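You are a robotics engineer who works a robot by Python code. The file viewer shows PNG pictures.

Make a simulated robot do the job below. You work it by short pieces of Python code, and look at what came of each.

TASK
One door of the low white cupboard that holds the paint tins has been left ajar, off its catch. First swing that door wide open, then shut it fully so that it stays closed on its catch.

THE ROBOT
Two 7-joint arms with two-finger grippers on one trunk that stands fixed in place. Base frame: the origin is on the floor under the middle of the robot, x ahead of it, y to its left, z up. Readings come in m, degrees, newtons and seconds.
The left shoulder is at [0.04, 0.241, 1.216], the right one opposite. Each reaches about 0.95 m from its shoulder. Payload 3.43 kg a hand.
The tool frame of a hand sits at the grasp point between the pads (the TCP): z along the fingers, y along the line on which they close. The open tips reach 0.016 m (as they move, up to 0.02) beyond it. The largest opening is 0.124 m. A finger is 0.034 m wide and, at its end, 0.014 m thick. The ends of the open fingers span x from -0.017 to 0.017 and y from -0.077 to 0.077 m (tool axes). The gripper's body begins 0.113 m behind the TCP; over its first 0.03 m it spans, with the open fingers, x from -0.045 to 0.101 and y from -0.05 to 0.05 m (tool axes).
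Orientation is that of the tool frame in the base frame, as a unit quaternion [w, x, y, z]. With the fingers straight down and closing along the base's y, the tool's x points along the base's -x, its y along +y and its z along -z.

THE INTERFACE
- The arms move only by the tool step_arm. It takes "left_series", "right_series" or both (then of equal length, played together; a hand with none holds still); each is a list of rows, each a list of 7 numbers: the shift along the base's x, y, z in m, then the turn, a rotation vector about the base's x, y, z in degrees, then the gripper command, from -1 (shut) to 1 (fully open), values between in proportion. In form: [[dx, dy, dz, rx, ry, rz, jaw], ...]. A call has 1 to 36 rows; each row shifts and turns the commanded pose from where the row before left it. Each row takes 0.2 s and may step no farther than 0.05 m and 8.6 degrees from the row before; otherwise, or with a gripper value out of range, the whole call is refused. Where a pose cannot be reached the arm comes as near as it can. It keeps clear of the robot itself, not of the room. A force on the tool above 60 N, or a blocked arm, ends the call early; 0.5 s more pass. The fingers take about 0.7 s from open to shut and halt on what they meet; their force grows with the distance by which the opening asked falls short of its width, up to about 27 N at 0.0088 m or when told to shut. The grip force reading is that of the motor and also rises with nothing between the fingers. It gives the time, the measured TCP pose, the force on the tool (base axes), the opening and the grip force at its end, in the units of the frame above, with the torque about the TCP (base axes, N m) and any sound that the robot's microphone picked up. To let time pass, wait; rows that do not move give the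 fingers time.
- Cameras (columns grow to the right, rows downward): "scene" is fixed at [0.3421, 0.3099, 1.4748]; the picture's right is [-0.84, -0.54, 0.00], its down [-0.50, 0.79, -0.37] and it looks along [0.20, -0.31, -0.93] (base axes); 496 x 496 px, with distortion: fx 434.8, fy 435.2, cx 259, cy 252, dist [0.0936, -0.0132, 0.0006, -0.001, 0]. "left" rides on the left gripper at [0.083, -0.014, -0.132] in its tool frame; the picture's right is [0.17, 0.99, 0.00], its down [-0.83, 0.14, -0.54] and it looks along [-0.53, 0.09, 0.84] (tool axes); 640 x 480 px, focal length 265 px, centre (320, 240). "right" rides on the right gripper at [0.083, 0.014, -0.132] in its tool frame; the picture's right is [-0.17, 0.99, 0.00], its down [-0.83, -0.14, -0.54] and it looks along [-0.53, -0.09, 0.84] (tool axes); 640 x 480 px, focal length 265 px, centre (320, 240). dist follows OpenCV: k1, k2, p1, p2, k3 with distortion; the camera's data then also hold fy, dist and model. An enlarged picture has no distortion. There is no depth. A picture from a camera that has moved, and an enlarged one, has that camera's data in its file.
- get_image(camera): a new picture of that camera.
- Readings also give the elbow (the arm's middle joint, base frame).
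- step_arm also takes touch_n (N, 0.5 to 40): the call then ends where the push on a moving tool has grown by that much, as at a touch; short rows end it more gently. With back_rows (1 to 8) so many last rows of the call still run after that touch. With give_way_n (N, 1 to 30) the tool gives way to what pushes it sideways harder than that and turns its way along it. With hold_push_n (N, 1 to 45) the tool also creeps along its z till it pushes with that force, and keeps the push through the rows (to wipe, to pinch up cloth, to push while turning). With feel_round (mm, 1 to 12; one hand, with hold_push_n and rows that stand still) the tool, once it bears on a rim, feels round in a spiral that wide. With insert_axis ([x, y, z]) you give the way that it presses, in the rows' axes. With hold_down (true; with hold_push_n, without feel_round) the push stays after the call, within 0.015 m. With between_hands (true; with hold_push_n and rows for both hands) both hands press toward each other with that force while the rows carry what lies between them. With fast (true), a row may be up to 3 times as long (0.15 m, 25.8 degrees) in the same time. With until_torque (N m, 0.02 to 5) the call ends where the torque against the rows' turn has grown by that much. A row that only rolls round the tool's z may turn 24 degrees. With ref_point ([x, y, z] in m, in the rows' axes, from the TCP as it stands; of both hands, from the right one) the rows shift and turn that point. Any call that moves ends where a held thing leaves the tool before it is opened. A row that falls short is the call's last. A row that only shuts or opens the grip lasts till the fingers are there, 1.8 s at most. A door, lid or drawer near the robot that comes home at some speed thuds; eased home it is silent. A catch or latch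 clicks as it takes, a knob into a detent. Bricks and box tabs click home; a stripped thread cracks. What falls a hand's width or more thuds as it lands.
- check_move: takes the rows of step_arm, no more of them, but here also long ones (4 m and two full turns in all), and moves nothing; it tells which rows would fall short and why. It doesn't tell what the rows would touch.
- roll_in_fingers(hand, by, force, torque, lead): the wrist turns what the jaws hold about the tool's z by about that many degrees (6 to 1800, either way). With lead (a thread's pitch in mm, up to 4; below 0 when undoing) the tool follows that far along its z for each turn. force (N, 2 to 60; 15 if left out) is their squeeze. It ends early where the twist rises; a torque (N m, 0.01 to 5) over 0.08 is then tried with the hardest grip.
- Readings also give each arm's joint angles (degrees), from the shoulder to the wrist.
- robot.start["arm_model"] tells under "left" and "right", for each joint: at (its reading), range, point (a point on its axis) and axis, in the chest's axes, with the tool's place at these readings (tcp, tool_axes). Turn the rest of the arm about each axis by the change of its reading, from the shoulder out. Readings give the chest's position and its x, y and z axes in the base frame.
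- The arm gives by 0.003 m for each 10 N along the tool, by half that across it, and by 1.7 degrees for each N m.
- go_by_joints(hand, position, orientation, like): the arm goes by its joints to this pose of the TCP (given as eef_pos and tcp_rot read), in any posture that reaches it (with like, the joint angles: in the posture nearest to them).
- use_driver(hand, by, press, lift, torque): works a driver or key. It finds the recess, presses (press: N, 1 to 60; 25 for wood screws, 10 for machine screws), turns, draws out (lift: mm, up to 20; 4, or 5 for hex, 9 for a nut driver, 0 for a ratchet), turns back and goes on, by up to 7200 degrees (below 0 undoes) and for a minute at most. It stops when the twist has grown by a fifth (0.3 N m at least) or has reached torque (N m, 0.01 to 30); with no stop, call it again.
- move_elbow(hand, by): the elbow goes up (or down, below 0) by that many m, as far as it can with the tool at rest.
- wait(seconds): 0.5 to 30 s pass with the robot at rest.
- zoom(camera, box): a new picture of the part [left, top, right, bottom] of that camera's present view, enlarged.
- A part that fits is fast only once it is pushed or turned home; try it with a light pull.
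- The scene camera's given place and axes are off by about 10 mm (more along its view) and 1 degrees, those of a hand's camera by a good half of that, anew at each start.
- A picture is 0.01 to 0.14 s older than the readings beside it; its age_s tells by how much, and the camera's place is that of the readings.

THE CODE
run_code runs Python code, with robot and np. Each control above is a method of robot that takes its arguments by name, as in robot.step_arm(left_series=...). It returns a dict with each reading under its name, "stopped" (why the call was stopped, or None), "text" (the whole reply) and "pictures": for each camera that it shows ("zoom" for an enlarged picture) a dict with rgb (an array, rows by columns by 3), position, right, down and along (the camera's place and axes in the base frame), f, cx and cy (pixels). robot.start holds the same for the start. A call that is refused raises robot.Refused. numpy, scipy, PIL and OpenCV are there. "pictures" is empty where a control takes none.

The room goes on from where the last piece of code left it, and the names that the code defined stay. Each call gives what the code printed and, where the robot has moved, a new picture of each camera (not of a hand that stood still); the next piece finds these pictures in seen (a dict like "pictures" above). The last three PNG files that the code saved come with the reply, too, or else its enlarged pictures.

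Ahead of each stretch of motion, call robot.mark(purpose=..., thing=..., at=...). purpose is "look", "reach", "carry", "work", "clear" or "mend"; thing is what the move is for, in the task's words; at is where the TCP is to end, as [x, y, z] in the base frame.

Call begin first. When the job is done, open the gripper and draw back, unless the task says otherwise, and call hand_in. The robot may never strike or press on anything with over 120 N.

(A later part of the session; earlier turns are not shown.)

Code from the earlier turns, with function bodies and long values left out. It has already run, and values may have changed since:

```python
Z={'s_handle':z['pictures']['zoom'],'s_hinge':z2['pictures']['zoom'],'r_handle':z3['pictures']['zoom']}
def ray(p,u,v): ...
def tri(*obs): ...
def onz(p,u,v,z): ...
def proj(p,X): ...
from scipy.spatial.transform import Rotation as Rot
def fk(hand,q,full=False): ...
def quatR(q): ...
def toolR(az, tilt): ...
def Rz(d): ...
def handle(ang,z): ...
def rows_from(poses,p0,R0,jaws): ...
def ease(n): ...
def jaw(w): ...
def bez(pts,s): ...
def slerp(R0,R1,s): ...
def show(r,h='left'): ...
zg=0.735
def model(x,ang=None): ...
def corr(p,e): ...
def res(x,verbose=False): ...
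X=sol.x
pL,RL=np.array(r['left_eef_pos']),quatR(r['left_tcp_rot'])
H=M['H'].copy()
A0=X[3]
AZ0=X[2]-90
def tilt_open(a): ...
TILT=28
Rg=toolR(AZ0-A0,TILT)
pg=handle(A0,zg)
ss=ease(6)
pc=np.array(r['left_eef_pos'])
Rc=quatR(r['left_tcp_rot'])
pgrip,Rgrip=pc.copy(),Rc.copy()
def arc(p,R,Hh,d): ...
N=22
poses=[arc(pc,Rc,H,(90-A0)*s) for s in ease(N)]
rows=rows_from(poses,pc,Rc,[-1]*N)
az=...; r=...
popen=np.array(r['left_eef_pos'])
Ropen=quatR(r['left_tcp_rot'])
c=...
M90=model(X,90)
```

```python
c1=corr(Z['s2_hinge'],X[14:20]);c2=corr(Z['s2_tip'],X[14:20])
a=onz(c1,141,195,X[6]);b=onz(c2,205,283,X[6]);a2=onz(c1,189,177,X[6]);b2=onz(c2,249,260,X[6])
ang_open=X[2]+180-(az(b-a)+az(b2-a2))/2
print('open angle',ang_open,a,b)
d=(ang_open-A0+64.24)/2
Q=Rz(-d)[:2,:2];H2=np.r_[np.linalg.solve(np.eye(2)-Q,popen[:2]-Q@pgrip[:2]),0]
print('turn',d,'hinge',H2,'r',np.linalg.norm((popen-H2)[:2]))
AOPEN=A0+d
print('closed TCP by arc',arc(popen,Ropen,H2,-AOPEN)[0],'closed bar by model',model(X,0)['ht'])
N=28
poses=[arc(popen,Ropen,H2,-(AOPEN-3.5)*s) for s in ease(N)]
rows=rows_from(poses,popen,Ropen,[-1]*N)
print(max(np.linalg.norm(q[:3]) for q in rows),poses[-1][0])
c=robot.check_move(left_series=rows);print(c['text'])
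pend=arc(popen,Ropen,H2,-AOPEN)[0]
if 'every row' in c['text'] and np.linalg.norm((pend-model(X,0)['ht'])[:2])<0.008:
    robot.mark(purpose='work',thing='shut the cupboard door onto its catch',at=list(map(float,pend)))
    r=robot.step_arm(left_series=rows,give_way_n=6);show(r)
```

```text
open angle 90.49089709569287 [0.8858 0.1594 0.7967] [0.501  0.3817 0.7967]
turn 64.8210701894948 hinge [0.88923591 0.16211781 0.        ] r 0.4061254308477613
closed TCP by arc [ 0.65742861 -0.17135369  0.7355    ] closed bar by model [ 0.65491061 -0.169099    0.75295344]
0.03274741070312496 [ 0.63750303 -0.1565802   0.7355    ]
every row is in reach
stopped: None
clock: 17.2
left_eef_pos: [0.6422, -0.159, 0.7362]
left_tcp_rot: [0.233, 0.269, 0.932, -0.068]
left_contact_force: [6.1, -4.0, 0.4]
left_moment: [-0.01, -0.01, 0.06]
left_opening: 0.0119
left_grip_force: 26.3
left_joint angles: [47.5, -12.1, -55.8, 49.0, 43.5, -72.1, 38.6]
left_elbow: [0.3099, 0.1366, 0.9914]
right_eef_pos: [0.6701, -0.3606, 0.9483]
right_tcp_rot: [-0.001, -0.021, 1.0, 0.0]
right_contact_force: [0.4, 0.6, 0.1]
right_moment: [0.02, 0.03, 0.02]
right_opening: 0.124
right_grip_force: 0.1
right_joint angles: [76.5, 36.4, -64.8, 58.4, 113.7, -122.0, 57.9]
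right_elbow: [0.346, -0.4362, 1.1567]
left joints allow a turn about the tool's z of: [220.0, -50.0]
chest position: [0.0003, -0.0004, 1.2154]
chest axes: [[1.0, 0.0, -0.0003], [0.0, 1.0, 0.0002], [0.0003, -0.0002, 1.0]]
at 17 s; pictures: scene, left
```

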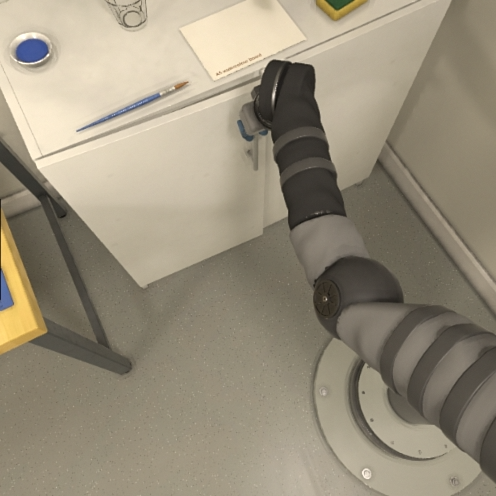

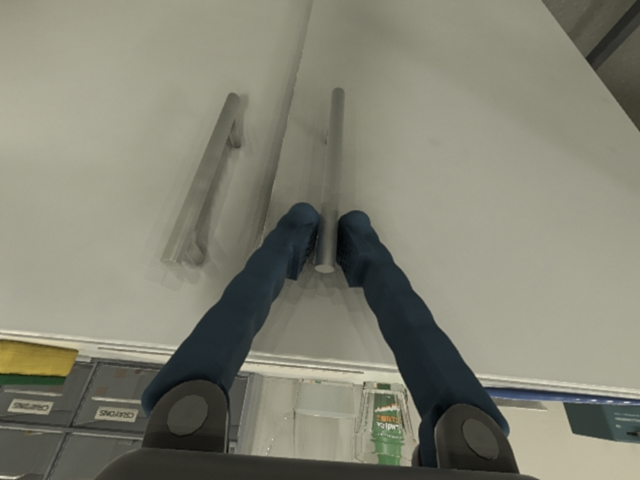

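```python
g=robot.get_image(camera='right');P3=dict(seen);P3['right']=g['pictures']['right']
Z['r3']=robot.zoom(camera='right',box=[380,70,520,175])['pictures']['zoom']
c3=corr(Z['r3'],X[26:32])
for a_ in (0,1,2,2.5,3):
    m=model(X,a_);print(a_,{k:np.round(proj(c3,m[k])).tolist() for k in ('tof','tif','ht','otof')})
```

```text
0 {'tof': [288.0, 344.0], 'tif': [245.0, 412.0], 'ht': [458.0, 229.0], 'otof': [279.0, 340.0]}
1 {'tof': [309.0, 312.0], 'tif': [264.0, 381.0], 'ht': [479.0, 202.0], 'otof': [279.0, 340.0]}
2 {'tof': [331.0, 279.0], 'tif': [284.0, 349.0], 'ht': [502.0, 175.0], 'otof': [279.0, 340.0]}
2.5 {'tof': [343.0, 262.0], 'tif': [294.0, 333.0], 'ht': [513.0, 162.0], 'otof': [279.0, 340.0]}
3 {'tof': [355.0, 245.0], 'tif': [305.0, 317.0], 'ht': [525.0, 148.0], 'otof': [279.0, 340.0]}
at 17 s; pictures: 033_zoom.png
```

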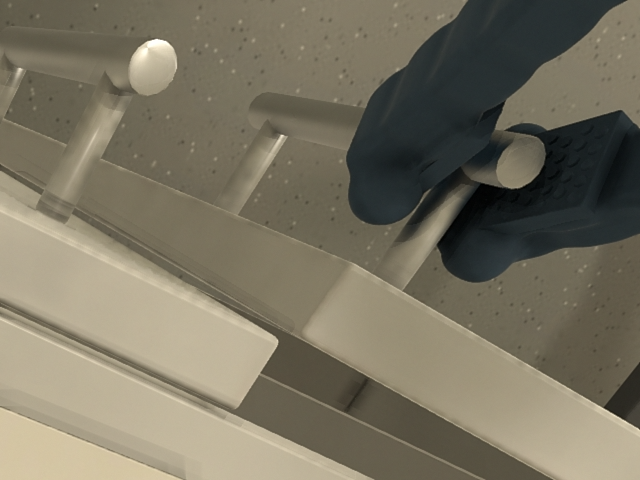

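```python
pc=np.array(r['left_eef_pos']);Rc=quatR(r['left_tcp_rot'])
steps=np.cumsum([0.003,0.004,0.0035,0.0025,0.002,0.0015]+[0.001]*9)
poses=[arc(pc,Rc,H2,-np.degrees(s/0.406)) for s in steps]
rows=rows_from(poses,pc,Rc,[-1]*len(poses))
c=robot.check_move(left_series=rows);print(c['text'])
robot.mark(purpose='work',thing='shut the cupboard door onto its catch',at=list(map(float,pend)))
r=robot.step_arm(left_series=rows,touch_n=13);show(r)
Z['r4']=robot.zoom(camera='right',box=[380,70,520,175])['pictures']['zoom']
```

```text
every row is in reach
stopped: stopped in row 15 (left hand): the force on the tool changed by as much as was asked; the commanded pose now lies on the row's line, as far along as the tool got
clock: 20.9
left_eef_pos: [0.656, -0.1701, 0.7358]
left_tcp_rot: [0.232, 0.244, 0.94, -0.058]
left_contact_force: [-2.5, 2.4, 1.1]
left_moment: [0.14, 0.06, 0.01]
left_opening: 0.0119
left_grip_force: 27.0
left_joint angles: [50.9, -16.8, -55.4, 38.7, 41.6, -68.1, 39.1]
left_elbow: [0.3171, 0.1082, 1.0129]
right_eef_pos: [0.6697, -0.3607, 0.9486]
right_tcp_rot: [0.0, -0.02, 1.0, 0.0]
right_contact_force: [0.2, 1.4, -1.1]
right_moment: [-0.01, 0.03, 0.0]
right_opening: 0.124
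right_grip_force: 0.0
right_joint angles: [76.4, 36.4, -64.7, 58.4, 113.7, -122.0, 57.9]
right_elbow: [0.346, -0.4362, 1.1567]
left joints allow a turn about the tool's z of: [220.0, -20.0]
chest position: [-0.0001, -0.0001, 1.2154]
chest axes: [[1.0, -0.0002, 0.0001], [0.0002, 1.0, -0.0001], [-0.0001, 0.0001, 1.0]]
heard: click
stopped in row 15 (left hand): the force on the tool changed by as much as was asked; the commanded pose now lies on the row's line, as far along as the tool got
at 21 s; pictures: scene, left, 036_zoom.png
```

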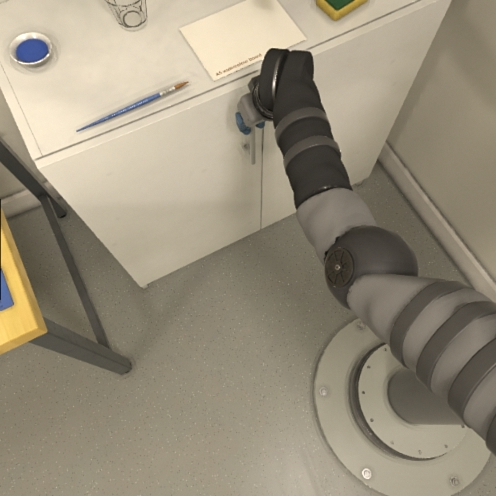

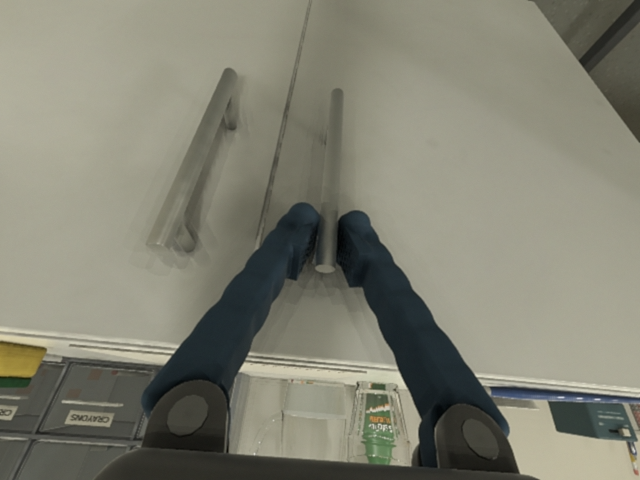

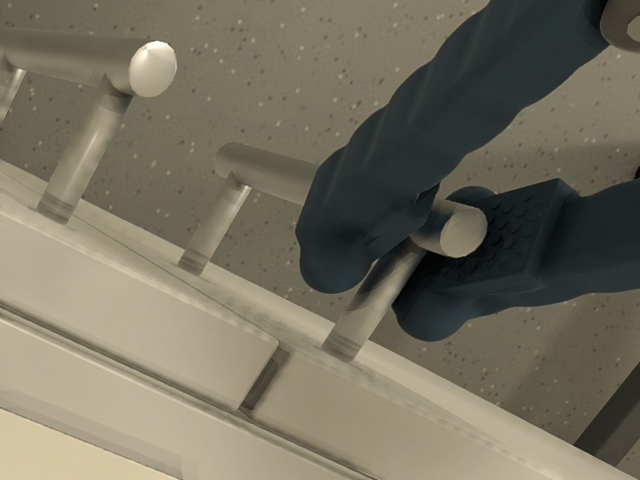

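```python
pc=np.array(r['left_eef_pos']);Rc=quatR(r['left_tcp_rot'])
pt=np.array([0.52,-0.03,0.87]);N=10;ss=ease(N)
poses=[(pc,Rc)]+[(bez([pc,pc-0.09*Rc[:,2]+0.02*Rc[:,0],pt],s),Rc) for s in ss]
jw=[jaw(0.045)]+[jaw(np.interp(s,[0,0.25,0.9],[0.045,0.05,0.124])) for s in ss]
rows=rows_from(poses,pc,Rc,jw);rows[0][:6]=[0.]*6
c=robot.check_move(left_series=rows);print(c['text'])
robot.mark(purpose='clear',thing='handle of the shut cupboard door',at=list(map(float,pt)))
r=robot.step_arm(left_series=rows);show(r)
Z['r5']=robot.zoom(camera='right',box=[380,70,520,175])['pictures']['zoom']
```

```text
every row is in reach
stopped: None
clock: 24.6
left_eef_pos: [0.5205, -0.0299, 0.8701]
left_tcp_rot: [0.235, 0.243, 0.939, -0.06]
left_contact_force: [0.2, -0.1, 0.0]
left_moment: [0.0, 0.0, -0.01]
left_opening: 0.1232
left_grip_force: 0.0
left_joint angles: [31.7, 6.1, -44.1, 109.5, 62.2, -124.5, 66.8]
left_elbow: [0.2516, 0.2574, 0.9175]
right_eef_pos: [0.6697, -0.3607, 0.9485]
right_tcp_rot: [0.0, -0.02, 1.0, 0.0]
right_contact_force: [-0.5, 0.4, 0.0]
right_moment: [0.06, -0.03, 0.03]
right_opening: 0.124
right_grip_force: 0.0
right_joint angles: [76.4, 36.5, -64.7, 58.4, 113.7, -122.0, 57.9]
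right_elbow: [0.346, -0.4362, 1.1567]
left joints allow a turn about the tool's z of: [260.0, -60.0]
chest position: [-0.0, -0.0002, 1.2154]
chest axes: [[1.0, 0.0, 0.0], [0.0, 1.0, 0.0], [0.0, 0.0, 1.0]]
at 25 s; pictures: scene, left, 040_zoom.png
```

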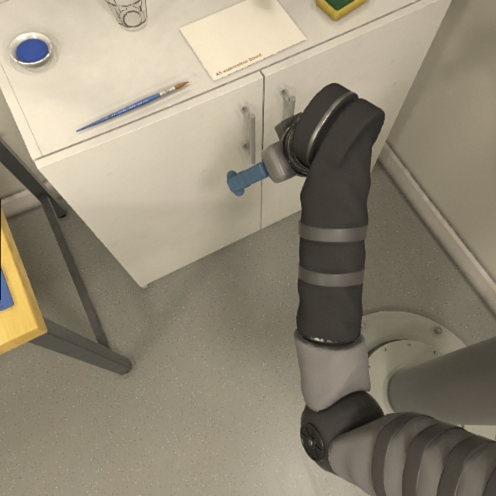

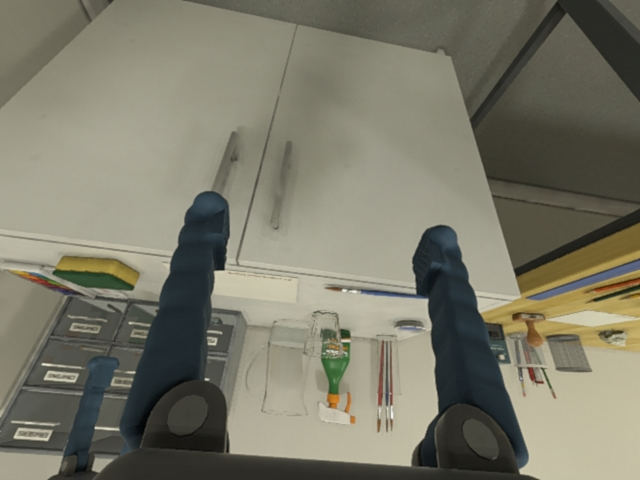

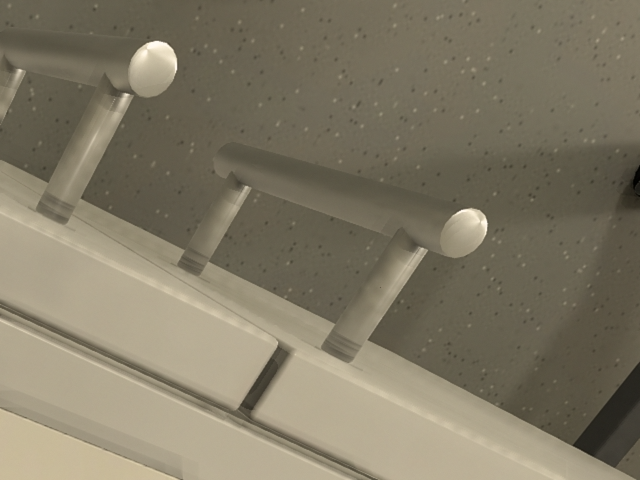

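Request:
hand_in()

```text
Handed in.
```

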